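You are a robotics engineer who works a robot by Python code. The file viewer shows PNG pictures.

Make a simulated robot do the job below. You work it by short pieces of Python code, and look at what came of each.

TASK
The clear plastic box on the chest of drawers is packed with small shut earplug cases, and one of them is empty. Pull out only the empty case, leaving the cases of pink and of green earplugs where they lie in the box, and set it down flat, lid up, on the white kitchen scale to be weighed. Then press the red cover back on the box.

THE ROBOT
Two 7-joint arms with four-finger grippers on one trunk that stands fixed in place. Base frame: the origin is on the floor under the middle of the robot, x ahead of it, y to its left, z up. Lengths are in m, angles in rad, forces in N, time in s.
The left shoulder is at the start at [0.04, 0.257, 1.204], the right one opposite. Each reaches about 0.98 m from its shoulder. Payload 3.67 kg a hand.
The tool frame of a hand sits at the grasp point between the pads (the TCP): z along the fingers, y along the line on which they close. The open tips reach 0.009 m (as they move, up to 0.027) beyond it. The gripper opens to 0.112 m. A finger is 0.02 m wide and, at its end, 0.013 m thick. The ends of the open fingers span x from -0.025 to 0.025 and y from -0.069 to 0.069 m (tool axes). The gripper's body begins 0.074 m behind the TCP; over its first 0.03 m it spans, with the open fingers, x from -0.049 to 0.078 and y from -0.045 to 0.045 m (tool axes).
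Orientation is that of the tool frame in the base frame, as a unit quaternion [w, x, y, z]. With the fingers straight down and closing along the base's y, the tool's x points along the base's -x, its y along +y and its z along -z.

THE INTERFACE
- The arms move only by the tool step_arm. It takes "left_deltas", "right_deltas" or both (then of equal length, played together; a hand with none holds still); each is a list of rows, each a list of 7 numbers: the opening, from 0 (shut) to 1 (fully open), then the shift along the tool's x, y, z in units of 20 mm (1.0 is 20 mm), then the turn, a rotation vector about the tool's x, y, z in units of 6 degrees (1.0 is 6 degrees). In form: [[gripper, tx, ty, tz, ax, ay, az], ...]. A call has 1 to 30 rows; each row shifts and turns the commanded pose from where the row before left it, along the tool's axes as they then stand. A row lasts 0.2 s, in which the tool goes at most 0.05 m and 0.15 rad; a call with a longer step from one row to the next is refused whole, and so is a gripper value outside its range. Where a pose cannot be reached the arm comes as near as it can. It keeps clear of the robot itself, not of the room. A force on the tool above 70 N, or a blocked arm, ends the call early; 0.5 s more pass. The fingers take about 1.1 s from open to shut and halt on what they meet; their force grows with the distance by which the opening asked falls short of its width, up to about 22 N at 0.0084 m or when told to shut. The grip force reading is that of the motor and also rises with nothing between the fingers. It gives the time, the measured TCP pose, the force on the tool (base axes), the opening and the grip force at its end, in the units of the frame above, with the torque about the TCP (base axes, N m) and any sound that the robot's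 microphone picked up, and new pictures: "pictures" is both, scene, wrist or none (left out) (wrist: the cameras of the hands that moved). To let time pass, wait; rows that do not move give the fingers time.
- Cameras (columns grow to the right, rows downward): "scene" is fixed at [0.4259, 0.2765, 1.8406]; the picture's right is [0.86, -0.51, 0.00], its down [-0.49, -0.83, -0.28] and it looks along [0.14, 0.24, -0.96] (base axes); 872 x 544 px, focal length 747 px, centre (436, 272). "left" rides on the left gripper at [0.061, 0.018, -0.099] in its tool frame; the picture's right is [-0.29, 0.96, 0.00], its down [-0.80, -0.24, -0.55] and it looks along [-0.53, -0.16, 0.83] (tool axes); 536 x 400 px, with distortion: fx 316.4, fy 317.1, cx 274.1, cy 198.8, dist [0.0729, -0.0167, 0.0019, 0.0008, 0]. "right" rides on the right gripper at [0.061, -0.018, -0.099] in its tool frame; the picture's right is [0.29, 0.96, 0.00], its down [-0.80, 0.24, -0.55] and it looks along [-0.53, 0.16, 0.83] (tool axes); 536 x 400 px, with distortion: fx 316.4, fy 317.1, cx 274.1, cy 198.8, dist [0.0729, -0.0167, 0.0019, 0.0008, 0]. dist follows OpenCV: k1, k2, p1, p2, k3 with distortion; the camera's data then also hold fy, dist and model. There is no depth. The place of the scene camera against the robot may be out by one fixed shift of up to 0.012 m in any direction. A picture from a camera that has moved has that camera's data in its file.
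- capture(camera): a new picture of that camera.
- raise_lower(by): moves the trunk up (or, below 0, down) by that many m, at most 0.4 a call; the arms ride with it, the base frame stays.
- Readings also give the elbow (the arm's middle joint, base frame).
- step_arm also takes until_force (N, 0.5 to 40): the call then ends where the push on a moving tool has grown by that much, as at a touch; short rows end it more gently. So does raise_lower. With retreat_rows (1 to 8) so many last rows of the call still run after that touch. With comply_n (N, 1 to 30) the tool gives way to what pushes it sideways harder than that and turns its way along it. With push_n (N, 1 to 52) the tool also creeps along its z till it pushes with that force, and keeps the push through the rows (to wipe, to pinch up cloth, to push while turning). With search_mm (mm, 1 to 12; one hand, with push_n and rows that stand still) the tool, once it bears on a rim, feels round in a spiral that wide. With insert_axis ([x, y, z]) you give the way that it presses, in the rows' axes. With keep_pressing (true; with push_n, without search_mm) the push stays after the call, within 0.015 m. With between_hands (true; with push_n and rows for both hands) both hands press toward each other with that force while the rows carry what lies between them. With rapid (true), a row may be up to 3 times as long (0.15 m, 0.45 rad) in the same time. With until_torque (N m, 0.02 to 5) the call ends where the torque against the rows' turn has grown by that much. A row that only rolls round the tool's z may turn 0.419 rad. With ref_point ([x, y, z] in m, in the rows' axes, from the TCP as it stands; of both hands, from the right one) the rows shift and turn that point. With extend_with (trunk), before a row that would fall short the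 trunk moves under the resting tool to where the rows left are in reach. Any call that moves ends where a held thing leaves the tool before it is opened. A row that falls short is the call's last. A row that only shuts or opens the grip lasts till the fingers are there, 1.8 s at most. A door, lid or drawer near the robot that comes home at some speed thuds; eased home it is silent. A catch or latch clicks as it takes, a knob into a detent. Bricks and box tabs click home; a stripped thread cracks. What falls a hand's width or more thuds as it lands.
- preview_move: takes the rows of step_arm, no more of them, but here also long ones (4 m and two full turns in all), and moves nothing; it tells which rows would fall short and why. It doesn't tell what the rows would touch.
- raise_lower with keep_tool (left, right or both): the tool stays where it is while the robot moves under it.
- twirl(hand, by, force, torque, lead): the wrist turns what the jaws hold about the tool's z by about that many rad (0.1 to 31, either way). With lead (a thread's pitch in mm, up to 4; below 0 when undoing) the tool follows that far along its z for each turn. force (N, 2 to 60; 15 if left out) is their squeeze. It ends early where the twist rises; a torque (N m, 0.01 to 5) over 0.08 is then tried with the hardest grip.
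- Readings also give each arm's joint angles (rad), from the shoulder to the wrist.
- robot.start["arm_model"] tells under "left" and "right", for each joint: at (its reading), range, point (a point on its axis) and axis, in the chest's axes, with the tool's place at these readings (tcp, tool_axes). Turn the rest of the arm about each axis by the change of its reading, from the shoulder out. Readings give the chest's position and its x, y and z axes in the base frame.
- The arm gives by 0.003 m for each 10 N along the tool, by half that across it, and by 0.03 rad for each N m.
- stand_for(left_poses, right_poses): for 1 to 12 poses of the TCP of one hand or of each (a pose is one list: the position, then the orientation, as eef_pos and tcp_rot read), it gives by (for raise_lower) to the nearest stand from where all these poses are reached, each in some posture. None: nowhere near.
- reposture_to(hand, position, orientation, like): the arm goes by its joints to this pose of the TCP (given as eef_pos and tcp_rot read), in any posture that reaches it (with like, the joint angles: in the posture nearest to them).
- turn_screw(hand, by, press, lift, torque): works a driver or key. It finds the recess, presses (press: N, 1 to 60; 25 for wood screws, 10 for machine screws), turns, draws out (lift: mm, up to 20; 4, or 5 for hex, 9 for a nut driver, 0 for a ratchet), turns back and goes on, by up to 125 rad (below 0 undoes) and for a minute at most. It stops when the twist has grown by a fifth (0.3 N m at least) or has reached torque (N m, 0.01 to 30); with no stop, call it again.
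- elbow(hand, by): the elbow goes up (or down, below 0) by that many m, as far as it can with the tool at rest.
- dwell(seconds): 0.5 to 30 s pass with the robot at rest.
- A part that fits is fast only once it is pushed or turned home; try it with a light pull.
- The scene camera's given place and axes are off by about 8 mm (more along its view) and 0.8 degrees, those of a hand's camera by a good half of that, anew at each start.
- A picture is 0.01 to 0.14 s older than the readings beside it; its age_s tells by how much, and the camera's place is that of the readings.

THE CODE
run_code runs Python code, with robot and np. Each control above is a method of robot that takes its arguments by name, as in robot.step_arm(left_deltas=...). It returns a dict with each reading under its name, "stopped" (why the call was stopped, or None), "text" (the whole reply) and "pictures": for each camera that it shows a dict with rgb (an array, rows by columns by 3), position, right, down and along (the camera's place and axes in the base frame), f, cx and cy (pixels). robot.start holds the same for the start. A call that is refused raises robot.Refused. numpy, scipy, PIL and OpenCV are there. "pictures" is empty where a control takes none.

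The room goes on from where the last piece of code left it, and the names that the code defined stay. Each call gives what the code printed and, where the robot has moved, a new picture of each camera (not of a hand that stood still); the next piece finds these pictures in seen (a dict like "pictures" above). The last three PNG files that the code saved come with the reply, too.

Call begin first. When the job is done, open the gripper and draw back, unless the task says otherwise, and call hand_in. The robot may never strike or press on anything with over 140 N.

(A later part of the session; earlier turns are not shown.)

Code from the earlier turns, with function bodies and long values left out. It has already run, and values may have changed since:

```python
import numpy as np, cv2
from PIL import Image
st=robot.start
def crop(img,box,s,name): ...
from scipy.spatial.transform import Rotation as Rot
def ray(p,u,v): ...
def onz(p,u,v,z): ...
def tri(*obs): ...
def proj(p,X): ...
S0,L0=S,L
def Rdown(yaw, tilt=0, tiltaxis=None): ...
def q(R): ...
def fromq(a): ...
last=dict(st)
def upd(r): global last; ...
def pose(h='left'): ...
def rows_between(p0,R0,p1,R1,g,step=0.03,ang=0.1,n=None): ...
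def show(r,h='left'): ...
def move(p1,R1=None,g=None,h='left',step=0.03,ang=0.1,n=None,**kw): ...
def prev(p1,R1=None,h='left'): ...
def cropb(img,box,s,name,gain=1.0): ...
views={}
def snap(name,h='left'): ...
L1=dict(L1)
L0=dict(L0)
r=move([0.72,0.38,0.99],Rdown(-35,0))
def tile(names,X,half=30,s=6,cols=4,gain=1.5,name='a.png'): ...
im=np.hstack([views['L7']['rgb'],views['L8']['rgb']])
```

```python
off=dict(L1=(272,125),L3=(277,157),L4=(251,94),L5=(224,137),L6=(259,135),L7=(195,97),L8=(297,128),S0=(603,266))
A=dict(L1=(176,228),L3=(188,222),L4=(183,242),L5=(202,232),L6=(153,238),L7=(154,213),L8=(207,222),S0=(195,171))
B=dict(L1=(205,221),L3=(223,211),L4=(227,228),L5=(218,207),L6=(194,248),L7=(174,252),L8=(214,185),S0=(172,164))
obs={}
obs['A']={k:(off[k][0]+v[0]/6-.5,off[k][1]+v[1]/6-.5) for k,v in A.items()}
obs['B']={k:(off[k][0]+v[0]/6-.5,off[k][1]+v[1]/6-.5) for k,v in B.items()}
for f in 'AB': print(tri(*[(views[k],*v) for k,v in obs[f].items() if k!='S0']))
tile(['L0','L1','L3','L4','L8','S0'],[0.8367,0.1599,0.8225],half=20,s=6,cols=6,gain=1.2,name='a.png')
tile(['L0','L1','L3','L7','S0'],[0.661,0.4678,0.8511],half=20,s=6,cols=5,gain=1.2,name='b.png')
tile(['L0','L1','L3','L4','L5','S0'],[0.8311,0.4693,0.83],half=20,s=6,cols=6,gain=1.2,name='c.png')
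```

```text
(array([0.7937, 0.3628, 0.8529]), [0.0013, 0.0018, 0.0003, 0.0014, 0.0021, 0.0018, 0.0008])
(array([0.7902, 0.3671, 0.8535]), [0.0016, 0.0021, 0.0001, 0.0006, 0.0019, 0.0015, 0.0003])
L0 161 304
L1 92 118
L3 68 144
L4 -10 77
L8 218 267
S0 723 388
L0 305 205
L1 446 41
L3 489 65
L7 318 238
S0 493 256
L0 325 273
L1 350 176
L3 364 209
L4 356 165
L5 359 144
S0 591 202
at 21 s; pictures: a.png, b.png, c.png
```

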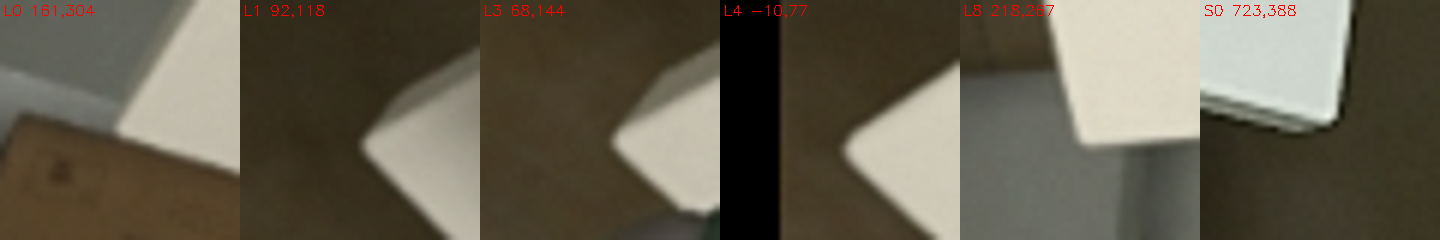

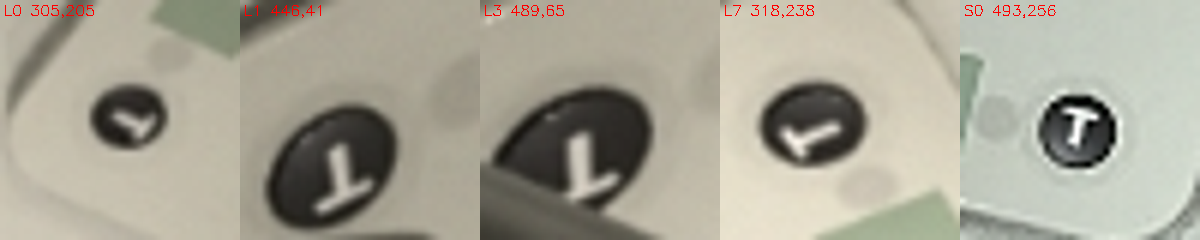

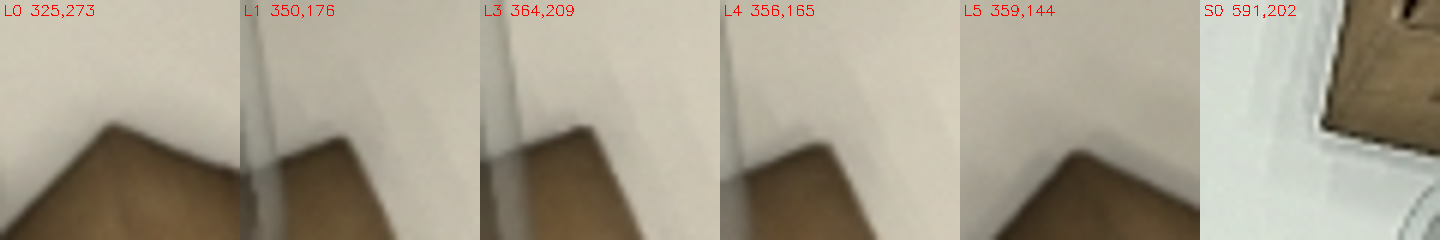

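```python
from scipy.optimize import least_squares
def add(name,offs,pts,s=6):
    obs[name]={k:(offs[k][0]+v[0]/s-.5,offs[k][1]+v[1]/s-.5) for k,v in pts.items()}
add('C',dict(L1=(92,118),L3=(68,144),L4=(-10,77),L8=(218,267),S0=(723,388)),dict(L1=(120,146),L3=(130,142),L4=(121,151),L8=(121,147),S0=(138,124)))
add('T',dict(L0=(305,205),L1=(446,41),L3=(489,65),L7=(318,238),S0=(493,256)),dict(L0=(143,128),L1=(104,197),L3=(106,188),L7=(76,143),S0=(120,112)))
add('K',dict(L0=(325,273),L1=(350,176),L3=(364,209),L4=(356,165),L5=(359,144),S0=(591,202)),dict(L0=(112,121),L1=(104,134),L3=(109,124),L4=(107,141),L5=(118,148),S0=(120,128)))
def corr(p,c):
    # c: camera-frame translation(3), rotvec(3)
    M=np.stack([p['right'],p['down'],p['along']],1).astype(float)
    U,_,Vt=np.linalg.svd(M);M=U@Vt
    M2=M@Rot.from_rotvec(c[3:6]).as_matrix()
    o=dict(p);o['position']=np.array(p['position'])+M@c[:3];o['right'],o['down'],o['along']=M2.T
    return o
def fit():
    global cL,cS,PT
    fs=list(obs)
    X0=np.concatenate([tri(*[(views[k],*v) for k,v in obs[f].items()])[0] for f in fs])
    def res(x):
        r=[]
        cv={k:corr(views[k],x[6:12] if k[0]=='S' else x[:6]) for f in fs for k in obs[f]}
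        for i,f in enumerate(fs):
            for k,v in obs[f].items():
                r+=list((proj(cv[k],x[12+3*i:15+3*i])[0]-v)/0.5)
        r+=list(x[:3]/0.003)+list(x[3:6]/0.006)+list(x[6:9]/0.008)+list(x[9:12]/0.01)
        return np.array(r)
    s=least_squares(res,np.r_[np.zeros(12),X0],x_scale=0.01)
    cL,cS=s.x[:6],s.x[6:12];PT={f:s.x[12+3*i:15+3*i] for i,f in enumerate(fs)}
    sd=np.sqrt(np.diag(np.linalg.inv(s.jac.T@s.jac)))
    print('rms px',np.sqrt(np.mean(s.fun[:-12]**2))*0.5,'max',np.abs(s.fun[:-12]).max()*.5);print(cL,sd[:6]);print(cS,sd[6:12])
    for i,f in enumerate(fs): print(f,PT[f],sd[12+3*i:15+3*i])
fit()
def V(k): return corr(views[k],cS if k[0]=='S' else cL)
```

```text
rms px 0.7227259653650265 max 1.581906505911661
[-0.0023 -0.0047  0.001   0.0027  0.0072  0.0003] [0.0007 0.0014 0.0017 0.0018 0.0021 0.0023]
[ 0.0016  0.0014  0.0066  0.0049 -0.0007  0.013 ] [0.0058 0.0058 0.0041 0.0054 0.0057 0.003 ]
A [0.7945 0.3632 0.8417] [0.0003 0.0002 0.0023]
B [0.7908 0.3677 0.8423] [0.0003 0.0002 0.0023]
C [0.8364 0.1599 0.8197] [0.0008 0.0007 0.0024]
T [0.6655 0.4745 0.8424] [0.0004 0.0005 0.0023]
K [0.8336 0.4699 0.8218] [0.0007 0.0005 0.0024]
at 21 s; pictures: none, as the robot has not moved
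```

```python
def rect(p,c,yaw,z,hw=0.07,hl=0.11,ppm=3000,gain=1.5,grid=0.01):
    a=np.array([np.cos(np.radians(yaw)),np.sin(np.radians(yaw)),0]);b=np.array([-a[1],a[0],0])
    W=int(2*hw*ppm);H=int(2*hl*ppm)
    uu,vv=np.meshgrid(np.arange(W),np.arange(H))
    X=np.array([c[0],c[1],z])+((hl-vv/ppm)[...,None]*a)+((hw-uu/ppm)[...,None]*b)
    uv=proj(p,X.reshape(-1,3)).reshape(H,W,2).astype(np.float32)
    im=cv2.remap(p['rgb'],uv[...,0],uv[...,1],cv2.INTER_CUBIC)
    im=np.clip(im.astype(float)*gain,0,255).astype(np.uint8)
    if grid:
        for i in range(-30,31):
            for j in range(-30,31):
                cv2.circle(im,(int(round((hw-j*grid)*ppm)),int(round((hl-i*grid)*ppm))),2 if (i%5==0 and j%5==0) else 1,(255,0,0) if (i==0 or j==0) else (0,0,255),-1)
    return im
c0=[0.79,0.362]
Image.fromarray(np.hstack([rect(V(k),c0,33,0.842,hw=0.05,hl=0.09,ppm=4000,gain=1.5 if k[0]=='L' else 1.1) for k in ['L4','L7','L8','S0']])).save('a.png')
Image.fromarray(np.hstack([rect(V(k),c0,33,0.885,hw=0.06,hl=0.10,ppm=3300,gain=1.5 if k[0]=='L' else 1.1) for k in ['L4','L7','L8','S0']])).save('b.png')
```

```text
at 21 s; pictures: a.png, b.png
```

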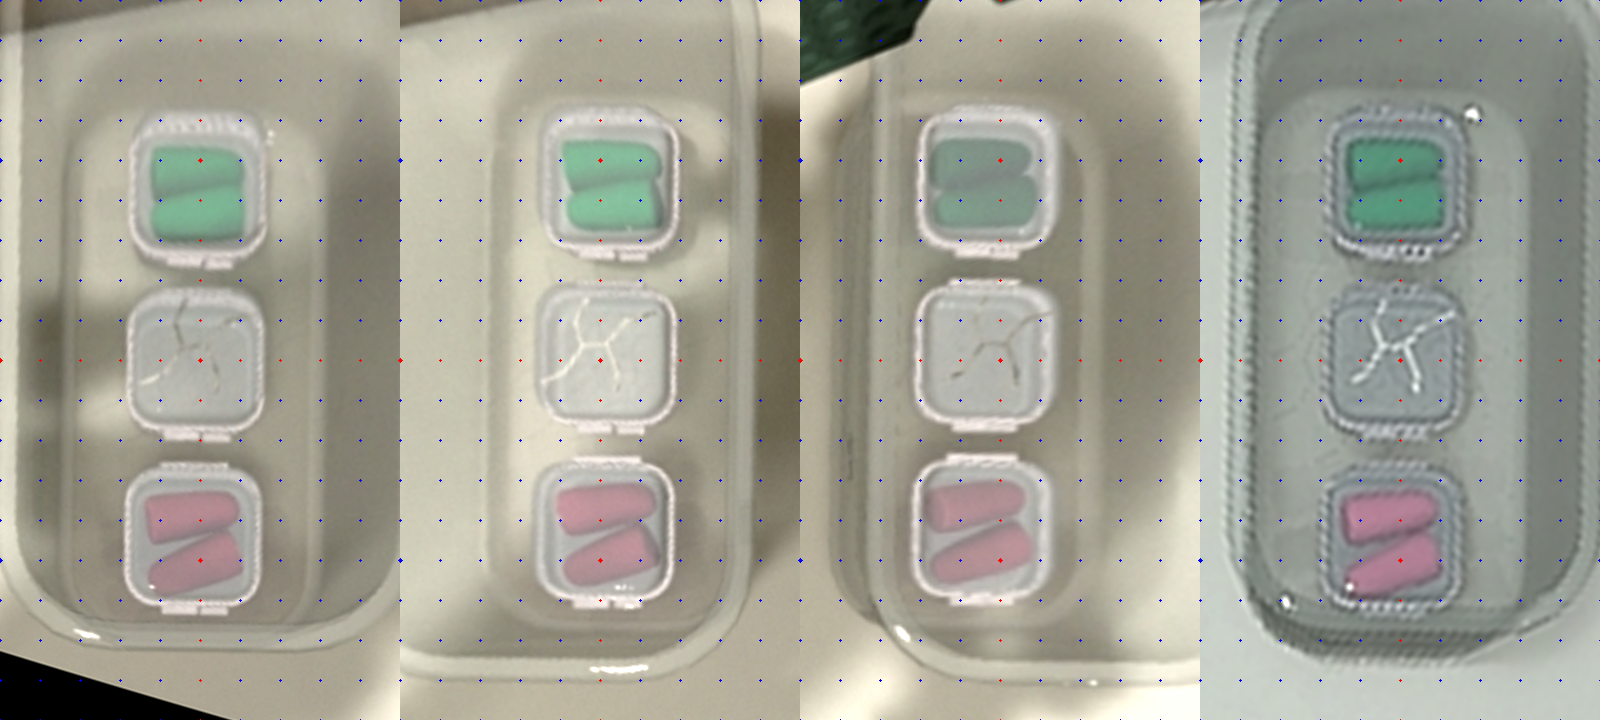

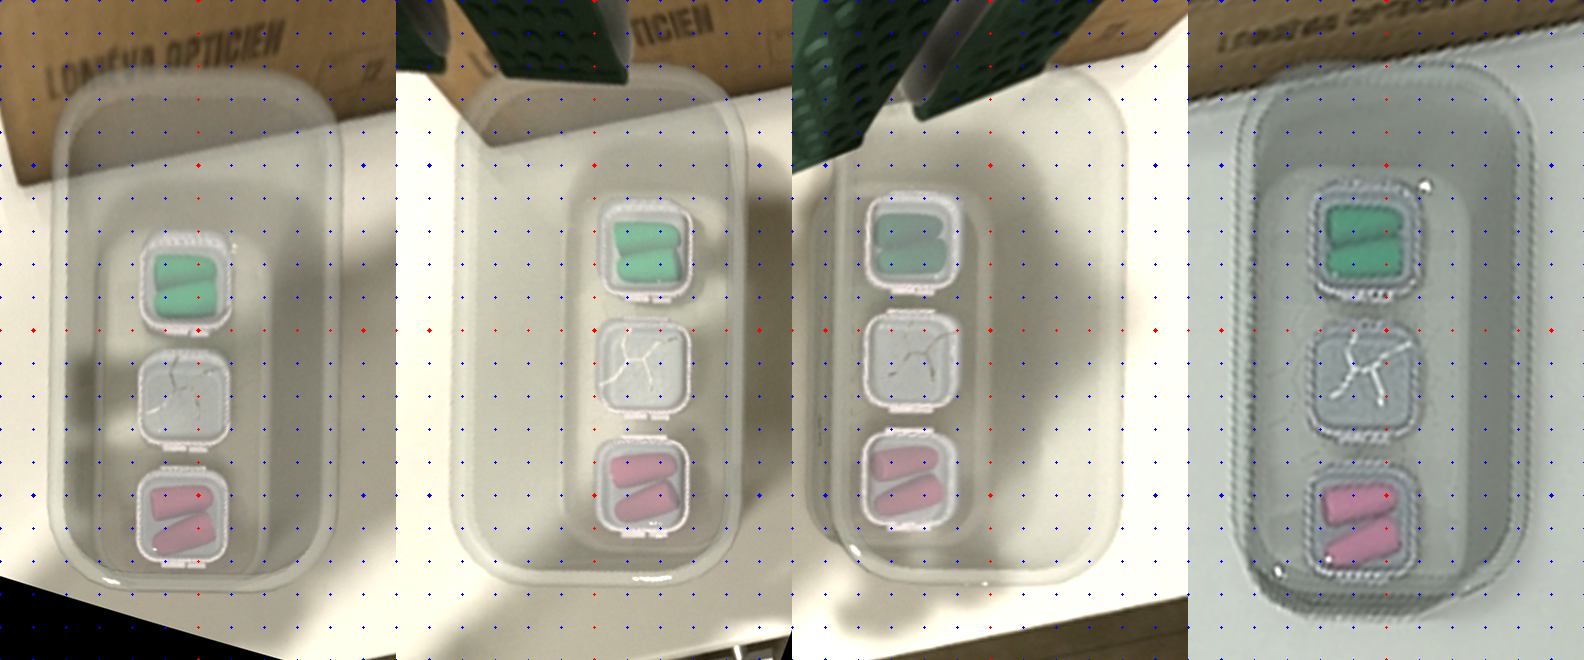

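```python
r=move([0.76,0.343,0.98],Rdown(32.3,-3),g=0.042/0.112)
prev([0.60,0.20,0.95],Rdown(24,-50),h='right')
```

```text
t 24.4 stop None p [0.76   0.3433 0.981 ] z [ 0.046   0.0278 -0.9986] y [-0.5322  0.8466 -0.0009] F [0.5, 0.4, -0.3] T [0.06, -0.01, -0.01] open 0.0419 gf 0.0
    ["left joints allow a turn about the tool's z of: [3.665, -2.269]"]
    err [0.     0.0003 0.001 ] [-0.0013 -0.0999 -0.1431]
7 every row is in reach
at 24 s; pictures: scene, left
```

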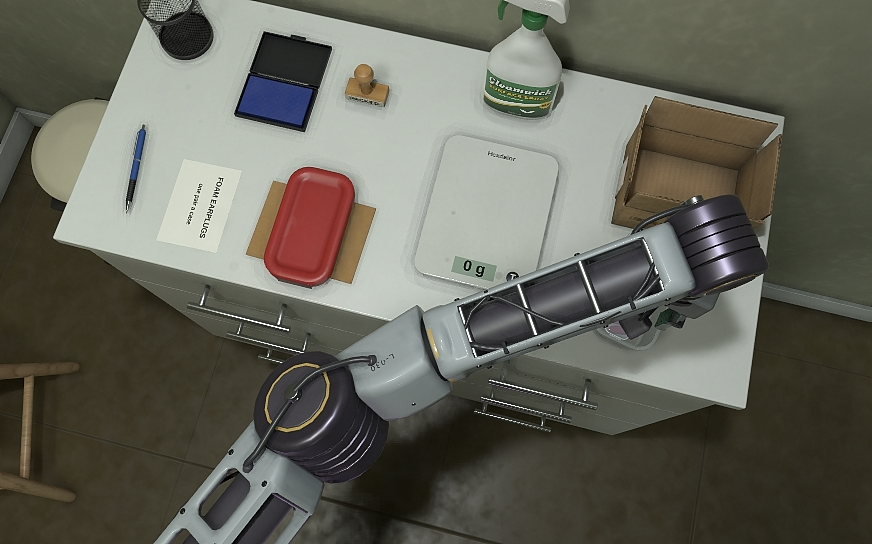

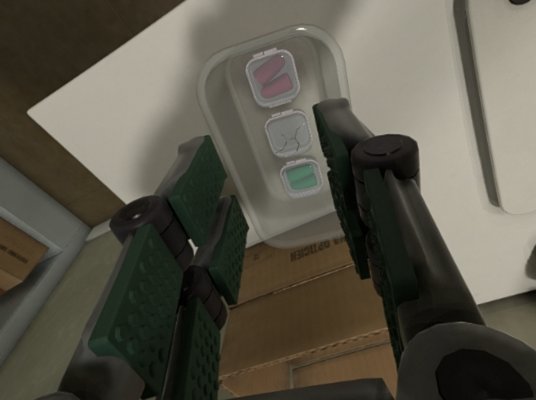

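```python
snap('L9')
r=move([0.60,0.20,0.95],Rdown(24,-50),h='right')
print(last['right_elbow'],last['right_joint angles'])
p=snap('R1','right')
Image.fromarray(np.clip(p['rgb'][::-1,::-1]*1.5,0,255).astype(np.uint8)).resize((1340,1000),Image.BICUBIC).save('a.png')
```

```text
t 27.3 stop None p [0.5975 0.1994 0.9502] z [ 0.7003  0.3078 -0.6441] y [-0.4045  0.9145 -0.0027] F [0.7, 1.2, -0.3] T [0.02, 0.0, 0.02] open 0.1121 gf 0.0
    ["right joints allow a turn about the tool's z of: [5.236, -1.571]"]
    err [-0.0025 -0.0006  0.0002] [-0.1825  0.0265 -0.1392]
[0.3942, -0.265, 1.1514] [1.696, 0.115, -1.721, 1.667, -2.33, 1.134, -1.758]
at 27 s; pictures: scene, right, a.png
```

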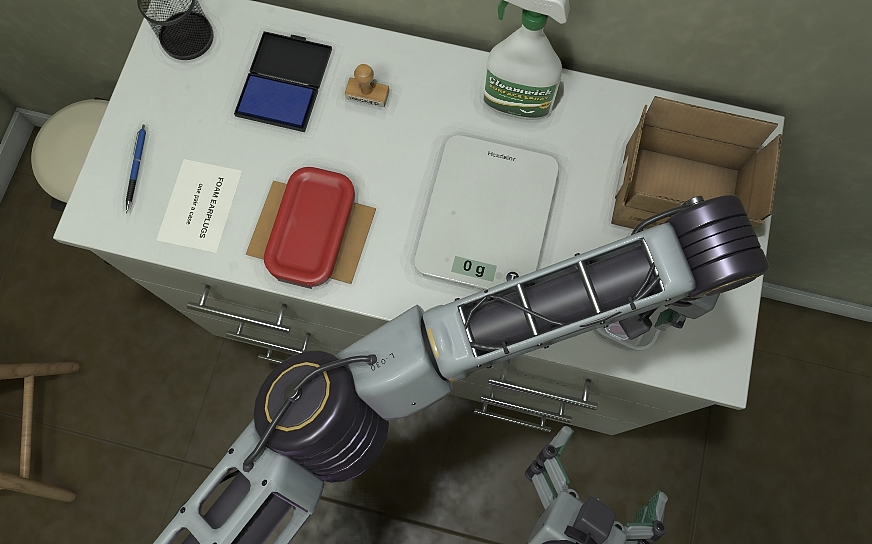

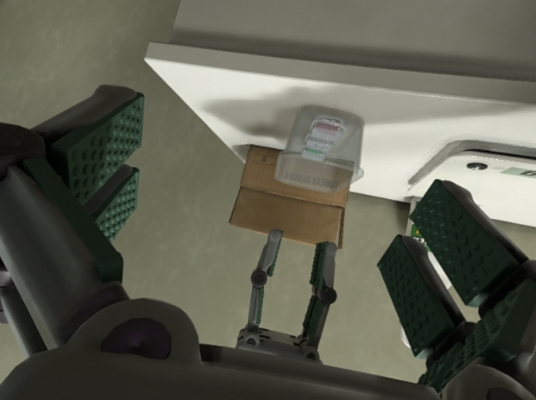

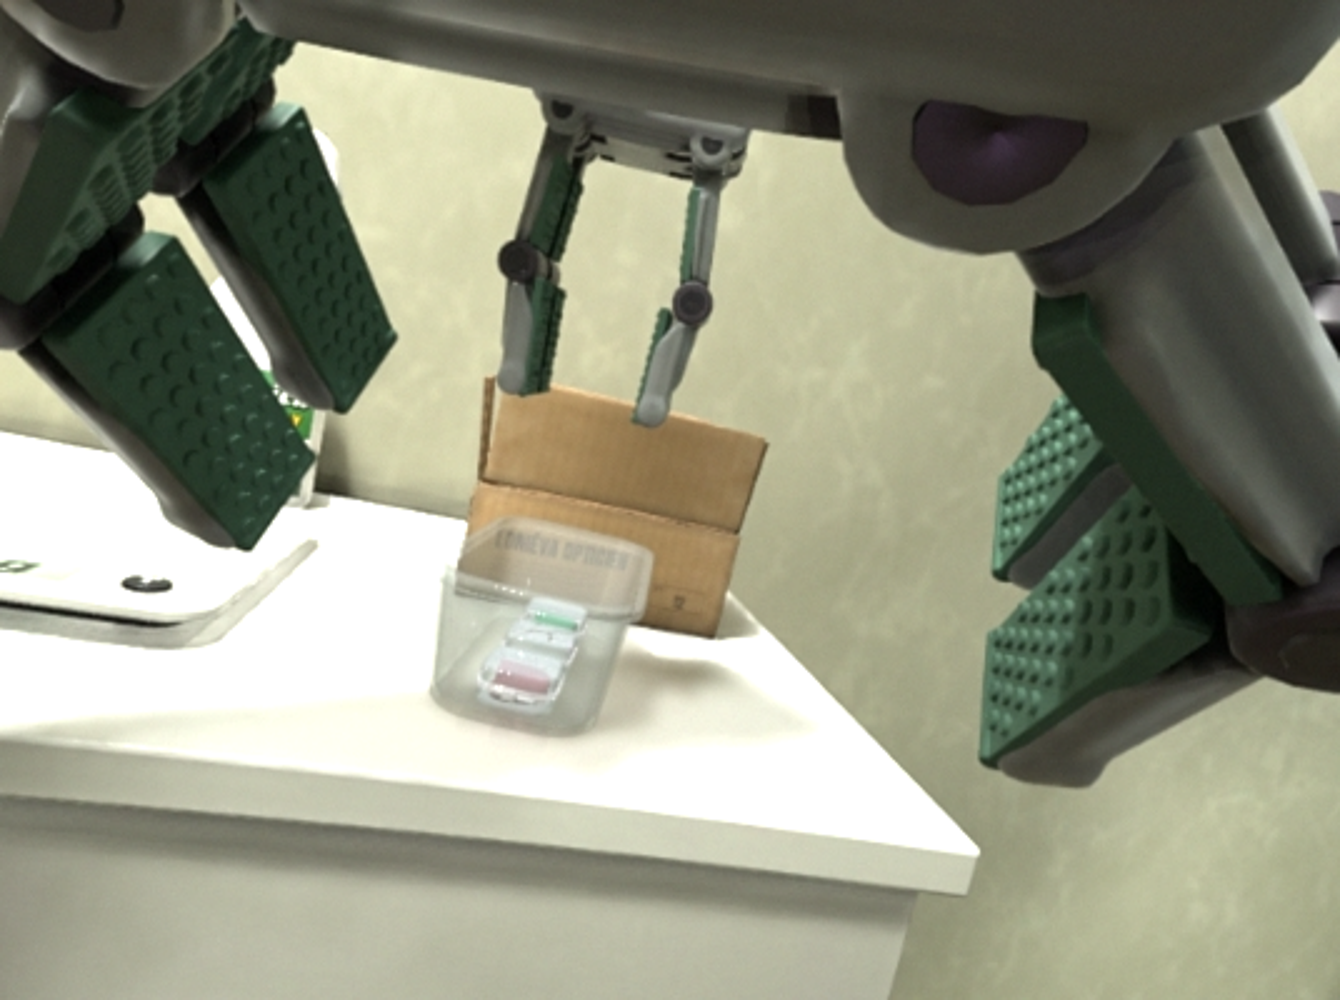

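```python
r=move([0.63,0.263,0.925],Rdown(26,-52),h='right')
r=move([0.76,0.343,0.94],Rdown(32.3,-3))
p=snap('R2','right');print(p['position'])
def rectplane(p,O,ex,ey,xr,yr,ppm=5000,gain=1.6,grid=0.01):
    W=int((xr[1]-xr[0])*ppm);H=int((yr[1]-yr[0])*ppm)
    uu,vv=np.meshgrid(np.arange(W),np.arange(H))
    X=np.array(O)+(xr[0]+uu/ppm)[...,None]*np.array(ex)+(yr[0]+vv/ppm)[...,None]*np.array(ey)
    uv=proj(p,X.reshape(-1,3)).reshape(H,W,2).astype(np.float32)
    im=cv2.remap(p['rgb'],uv[...,0],uv[...,1],cv2.INTER_CUBIC)
    im=np.clip(im.astype(float)*gain,0,255).astype(np.uint8)
    if grid:
      for i in range(-30,31):
        for j in range(-30,31):
            cv2.circle(im,(int(round((i*grid-xr[0])*ppm)),int(round((j*grid-yr[0])*ppm))),2 if (i%5==0 and j%5==0) else 1,(255,0,0) if (i==0 or j==0) else (0,0,255),-1)
    return im
tp,tR=pose();M=tR.as_matrix()
Image.fromarray(rectplane(p,tp+M[:,0]*0.025,-M[:,1],M[:,2],(-0.07,0.07),(-0.08,0.13))).save('a.png')
```

```text
t 28.5 stop None p [0.6318 0.2627 0.9246] z [ 0.7084  0.3488 -0.6136] y [-0.4408  0.8976  0.0012] F [-0.3, -0.3, 0.3] T [-0.01, -0.02, -0.03] open 0.1121 gf 0.1
    ["right joints allow a turn about the tool's z of: [5.236, -1.571]"]
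    err [ 0.0018 -0.0003 -0.0004] [ 0.128  -0.1009  0.1576]
t 29.4 stop None p [0.7581 0.3426 0.94  ] z [ 0.0433  0.023  -0.9988] y [-0.5359  0.8443 -0.0038] F [0.3, 0.4, 0.5] T [-0.01, -0.01, -0.01] open 0.0419 gf 0.0
    ["left joints allow a turn about the tool's z of: [3.84, -2.269]"]
    err [-0.0019 -0.0004  0.    ] [-0.29    0.0518  0.1047]
[0.5364 0.195  0.9368]
at 29 s; pictures: scene, right, left, a.png
```

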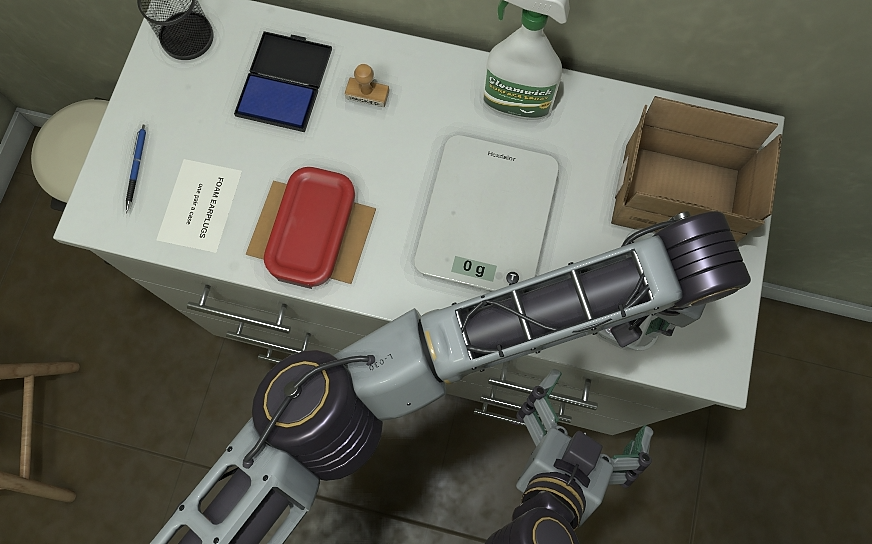

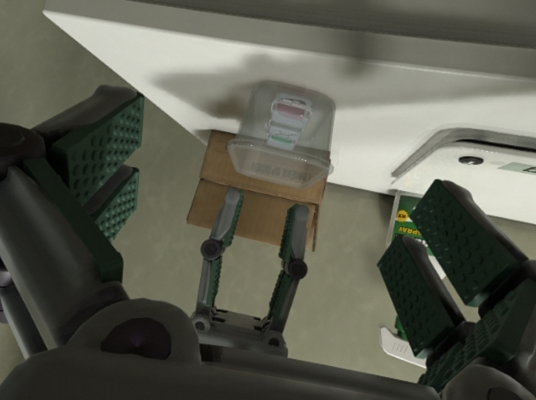

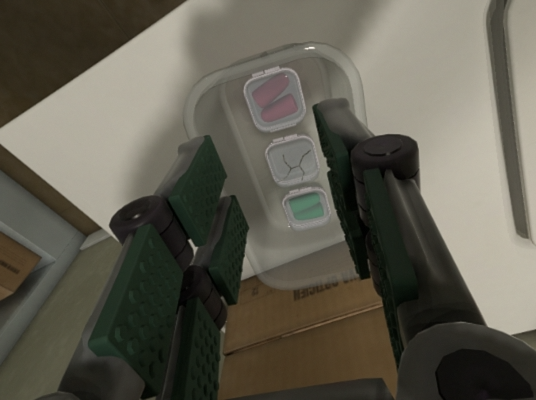

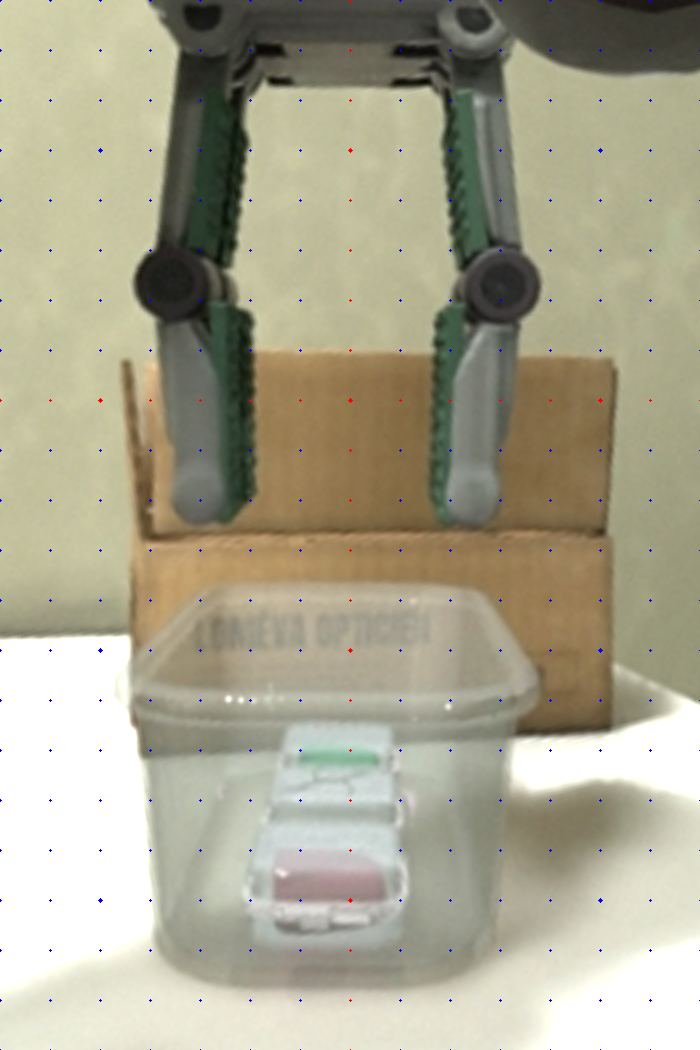

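```python
snap('L10')
yaw=32.3
ea=np.array([np.cos(np.radians(yaw)),np.sin(np.radians(yaw)),0]);eb=np.array([-ea[1],ea[0],0]);ez=np.array([0,0,1.])
c0=np.array([0.79,0.362,0])
r=move(c0-0.015*eb+0.92*ez,Rdown(yaw,-3),g=0.9)
p=snap('L11');print((V('L11')['position']-c0)@eb,(V('L11')['position']-c0)@ea,V('L11')['position'])
Image.fromarray(np.hstack([rect(V('L11'),c0,yaw,0.84,hw=0.05,hl=0.075,ppm=7000,gain=1.8),rect(V('L11'),c0,yaw,0.882,hw=0.055,hl=0.075,ppm=7000,gain=1.8)])).save('a.png')
```

```text
t 30.6 stop None p [0.8042 0.3494 0.9215] z [ 0.0384  0.0257 -0.9989] y [-0.5344  0.8452  0.0012] F [0.1, 1.1, -0.2] T [-0.02, 0.0, 0.01] open 0.1007 gf 0.0
    ["left joints allow a turn about the tool's z of: [3.491, -2.443]"]
    err [0.0062 0.0001 0.0015] [-0.1308  0.3365  0.0021]
-0.0015870514954780094 -0.06559074313639683 [0.7354 0.3256 1.0144]
at 31 s; pictures: scene, left, a.png
```

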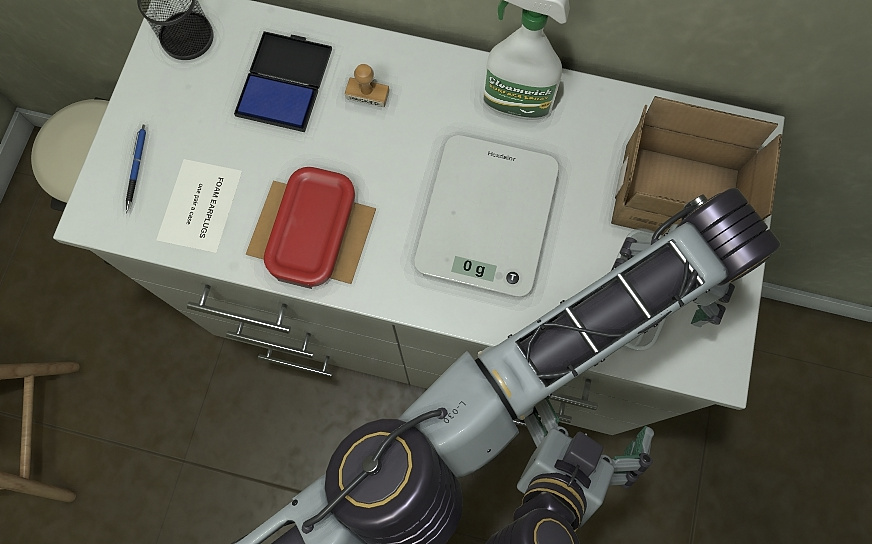

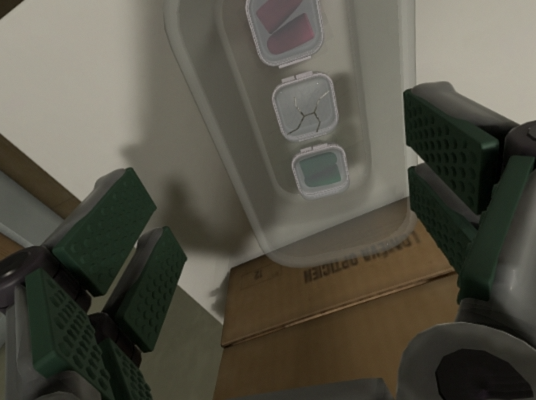

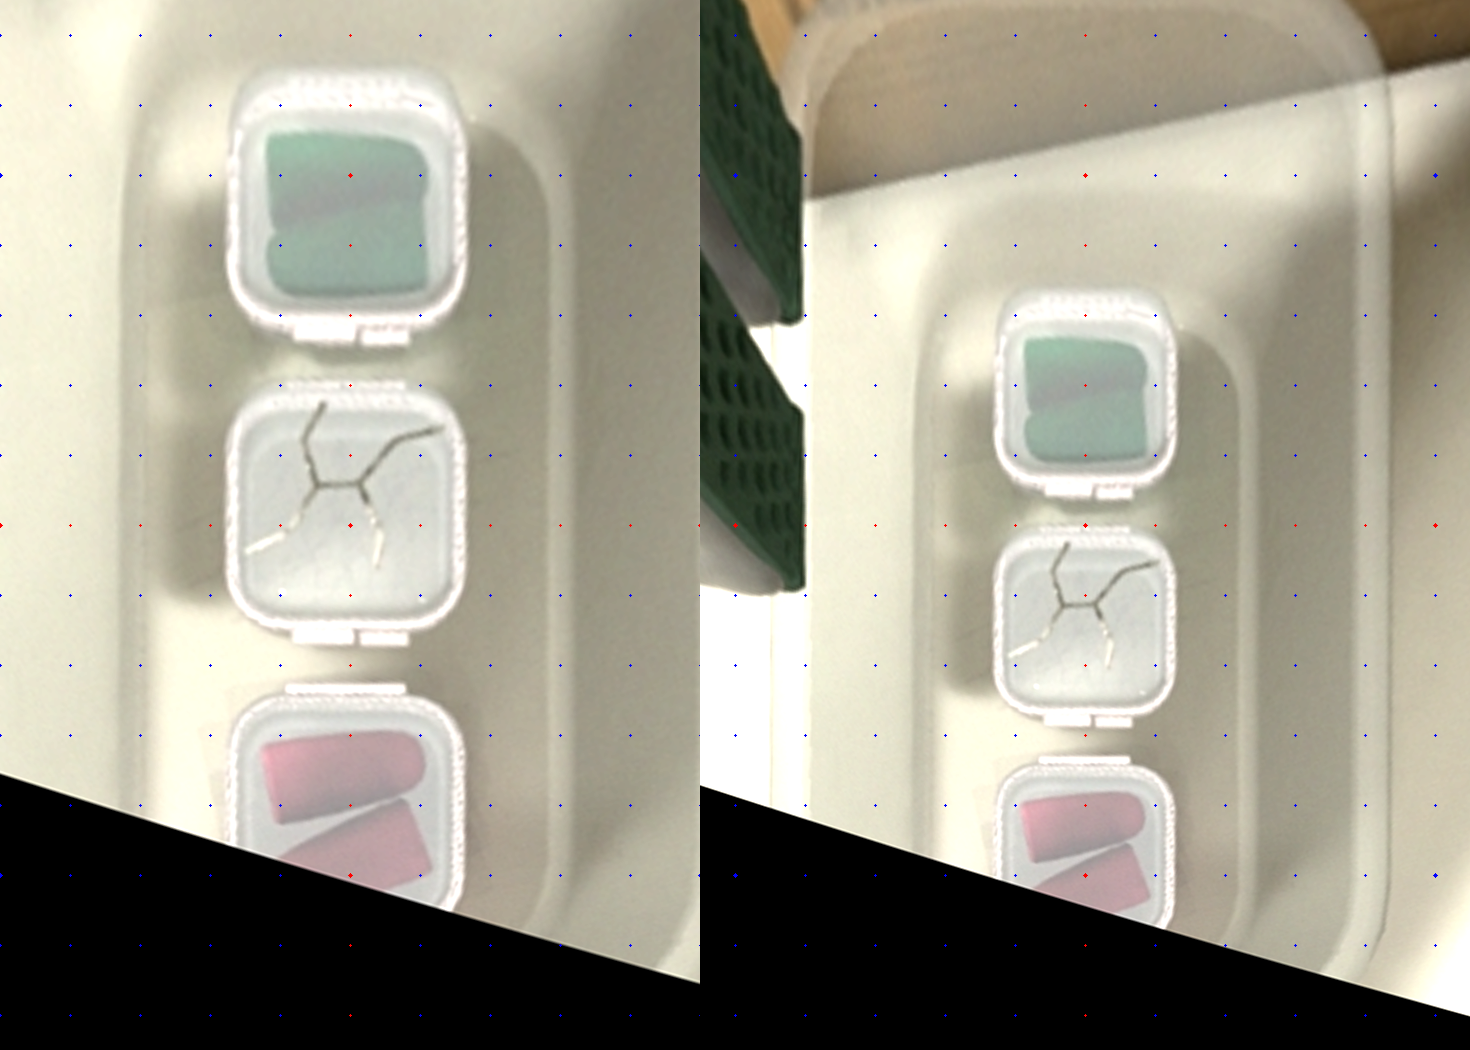

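```python
print(pose()[0],last['left_joint angles'],last['left_elbow'],last['chest position'])
r=upd(robot.dwell(seconds=1));show(r)
case=c0+0.0005*eb+0.001*ea
Rg=Rdown(yaw,-6)
def tcp_for_tip(tipxy,ztip,R,ext=0.025):
    return np.array([tipxy[0],tipxy[1],ztip])-R.as_matrix()[:,2]*ext
tgt=tcp_for_tip(case,0.90,Rg);print(tgt)
r=move(tgt,Rg,g=0.042/0.112,step=0.01,ang=0.03)
print(last['left_joint angles'])
r=upd(robot.dwell(seconds=1));show(r);print(pose()[0]-tgt)
```

```text
[0.8042 0.3494 0.9215] [1.573, 0.201, -1.049, 0.187, 1.03, -1.62, 0.524] [0.3904, 0.299, 1.1265] [0.0071, 0.0012, 1.11]
t 31.6 stop None p [0.8045 0.349  0.9211] z [ 0.0397  0.0282 -0.9988] y [-0.5344  0.8452  0.0026] F [-0.2, -0.9, -0.4] T [0.05, 0.0, 0.0] open 0.1007 gf 0.2
[0.7884 0.3616 0.9249]
t 32.8 stop None p [0.785  0.3625 0.9234] z [ 0.0866  0.0523 -0.9949] y [-0.538   0.843  -0.0025] F [1.2, -0.6, -0.6] T [0.01, -0.04, 0.0] open 0.0415 gf 0.1
    ["left joints allow a turn about the tool's z of: [3.665, -2.269]"]
    err [-0.0034  0.0009 -0.0015] [-0.224   0.0851  0.245 ]
[1.442, 0.471, -1.066, 0.728, 1.084, -1.689, 0.74]
t 33.8 stop None p [0.7851 0.3626 0.9235] z [ 0.0866  0.0523 -0.9949] y [-0.538   0.843  -0.0025] F [0.4, 0.3, -0.5] T [-0.01, 0.0, -0.01] open 0.0415 gf 0.1
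[-0.0033  0.001  -0.0014]
at 34 s; pictures: scene, left
```

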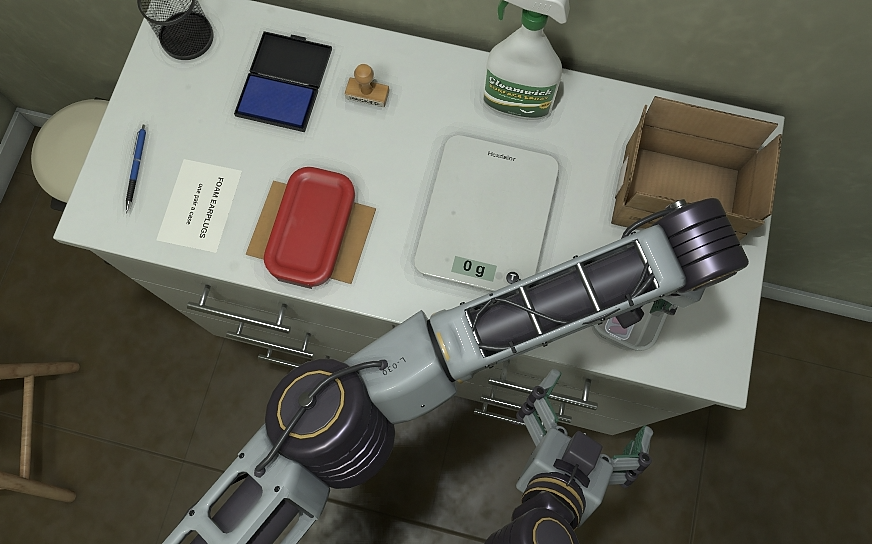

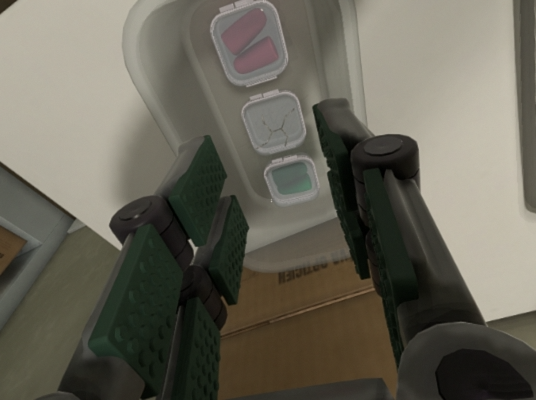

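```python
r=move(tgt,Rg)
p=snap('L12');pc=V('L12')
tp,tR=pose();M=tR.as_matrix()
im=np.array(Image.fromarray(np.clip(p['rgb']*2.0,0,255).astype(np.uint8)).crop((130,60,430,330)).resize((1200,1080),Image.BICUBIC))
def mark(im,pc,X,col,o=(130,60),s=4,r=4):
    for u,v in proj(pc,X): cv2.circle(im,(int(round((u-o[0]+.5)*s)),int(round((v-o[1]+.5)*s))),r,col,-1)
w=last['left_opening']/2
pts=np.array([[x,y,z] for x in (0.025,0.005,-0.005,-0.025) for y in (w,-w) for z in (0.024,)])
mark(im,pc,tp+pts@M.T,(255,0,0));mark(im,p,tp+pts@M.T,(0,0,255))
mark(im,pc,[PT['A'],PT['B']],(255,255,0))
Image.fromarray(im).save('a.png')
p=snap('R3','right')
Image.fromarray(rectplane(p,np.r_[case[:2],0.842],-eb,-ez,(-0.06,0.06),(-0.13,0.04),ppm=6000)).save('b.png')
```

```text
t 34.4 stop None p [0.7872 0.3614 0.924 ] z [ 0.0917  0.0573 -0.9941] y [-0.5278  0.8493  0.0003] F [-0.1, 0.8, 0.0] T [0.0, 0.0, -0.04] open 0.0415 gf 0.0
    ["left joints allow a turn about the tool's z of: [3.665, -2.269]"]
    err [-0.0012 -0.0002 -0.0009] [ 0.1241 -0.1653 -0.4398]
at 34 s; pictures: scene, a.png, b.png
```

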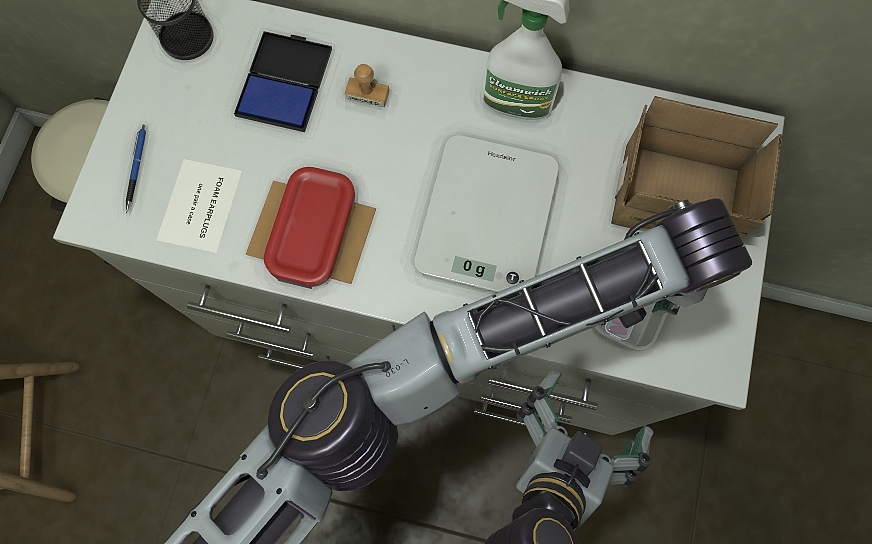

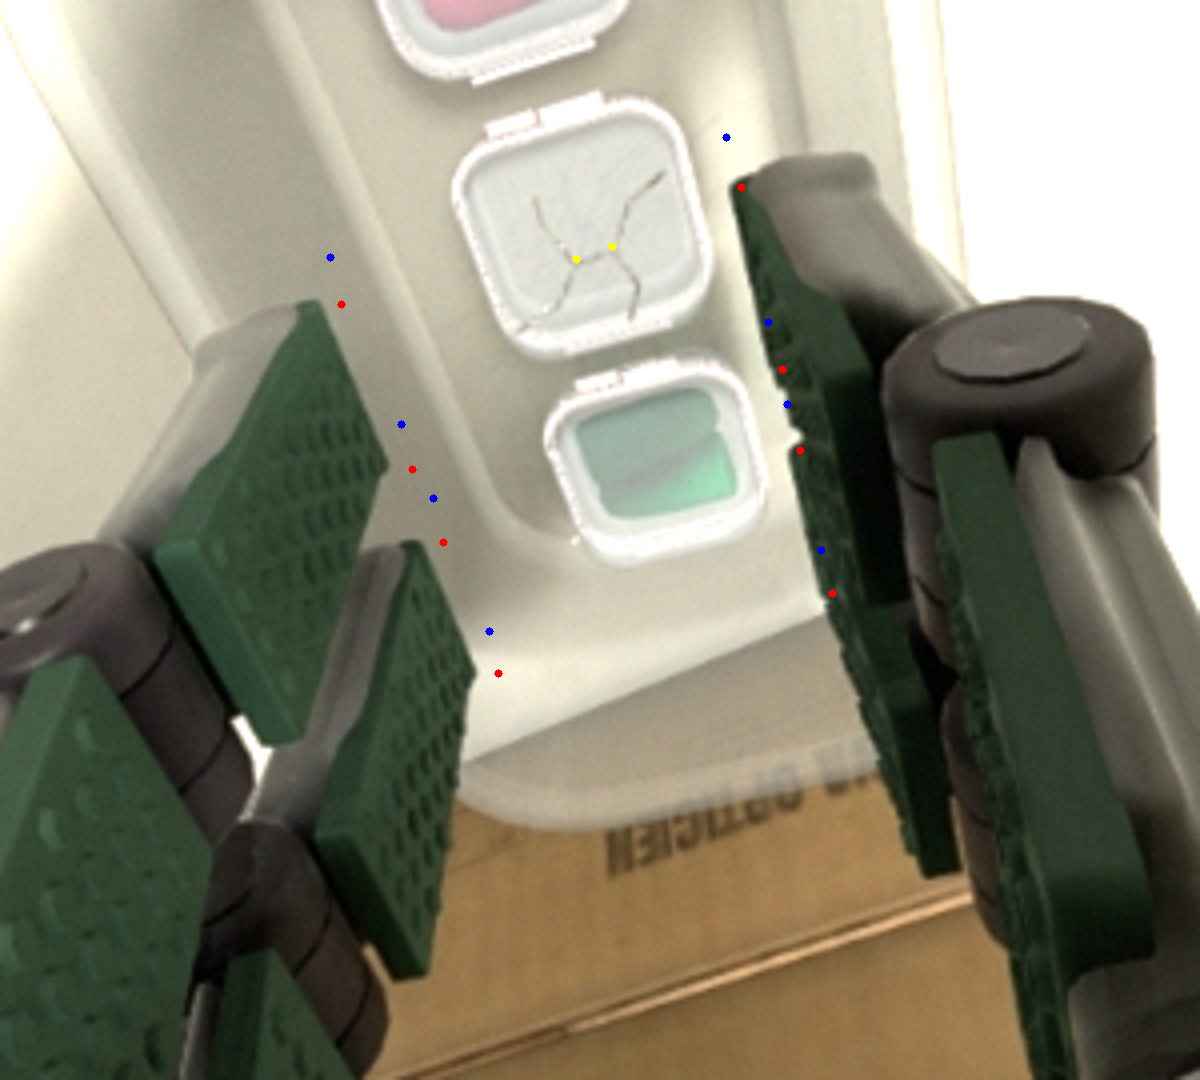

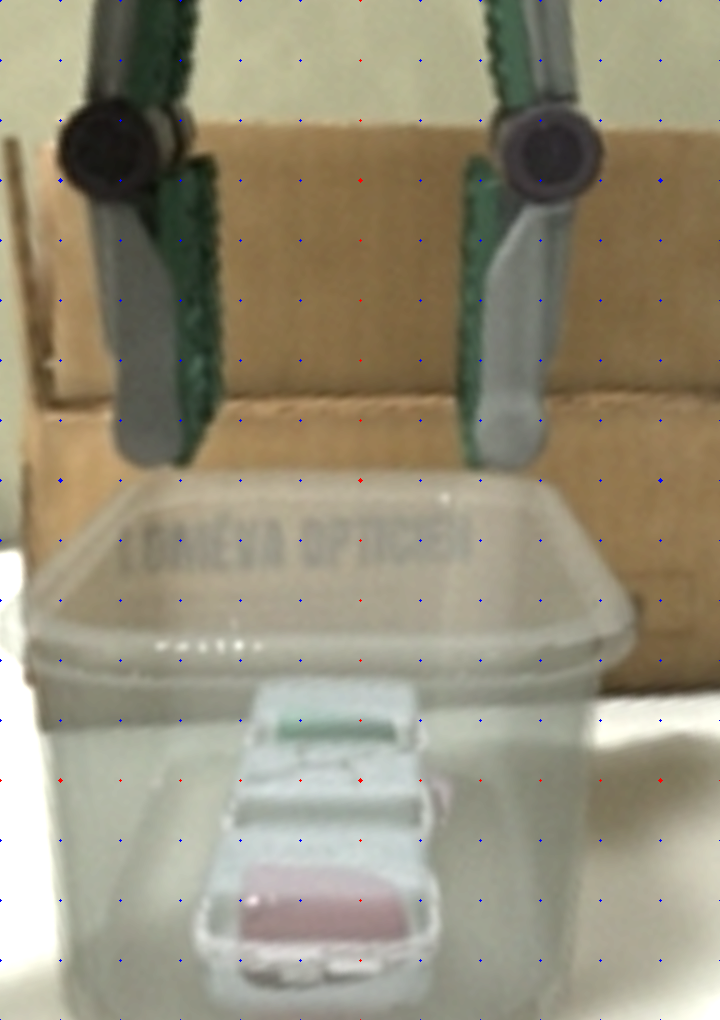

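```python
def look(tag,zr=(-0.09,0.03)):
    p=snap('L'+tag);pc=V('L'+tag)
    im=np.array(Image.fromarray(np.clip(p['rgb']*2.0,0,255).astype(np.uint8)).crop((130,40,430,310)).resize((900,810),Image.BICUBIC))
    mark(im,pc,[PT['A'],PT['B']],(255,255,0),o=(130,40),s=3,r=3)
    Image.fromarray(im).save('a.png')
    p=snap('R'+tag,'right')
    Image.fromarray(rectplane(p,np.r_[case[:2],0.842],-eb,-ez,(-0.065,0.055),zr,ppm=7000)).save('b.png')
tgt=tcp_for_tip(case,0.85,Rg)
r=move(tgt,Rg,step=0.005,until_force=3)
look('13')
```

```text
t 36.9 stop None p [0.7879 0.3623 0.8776] z [ 0.0869  0.0586 -0.9945] y [-0.5382  0.8428  0.0027] F [-1.4, 0.8, 2.5] T [-0.02, 0.0, 0.0] open 0.0407 gf 0.2
    ["left joints allow a turn about the tool's z of: [3.665, -2.269]"]
    err [-0.0005  0.0007  0.0027] [0.1374 0.0706 0.2606]
at 37 s; pictures: scene, left, a.png, b.png
```

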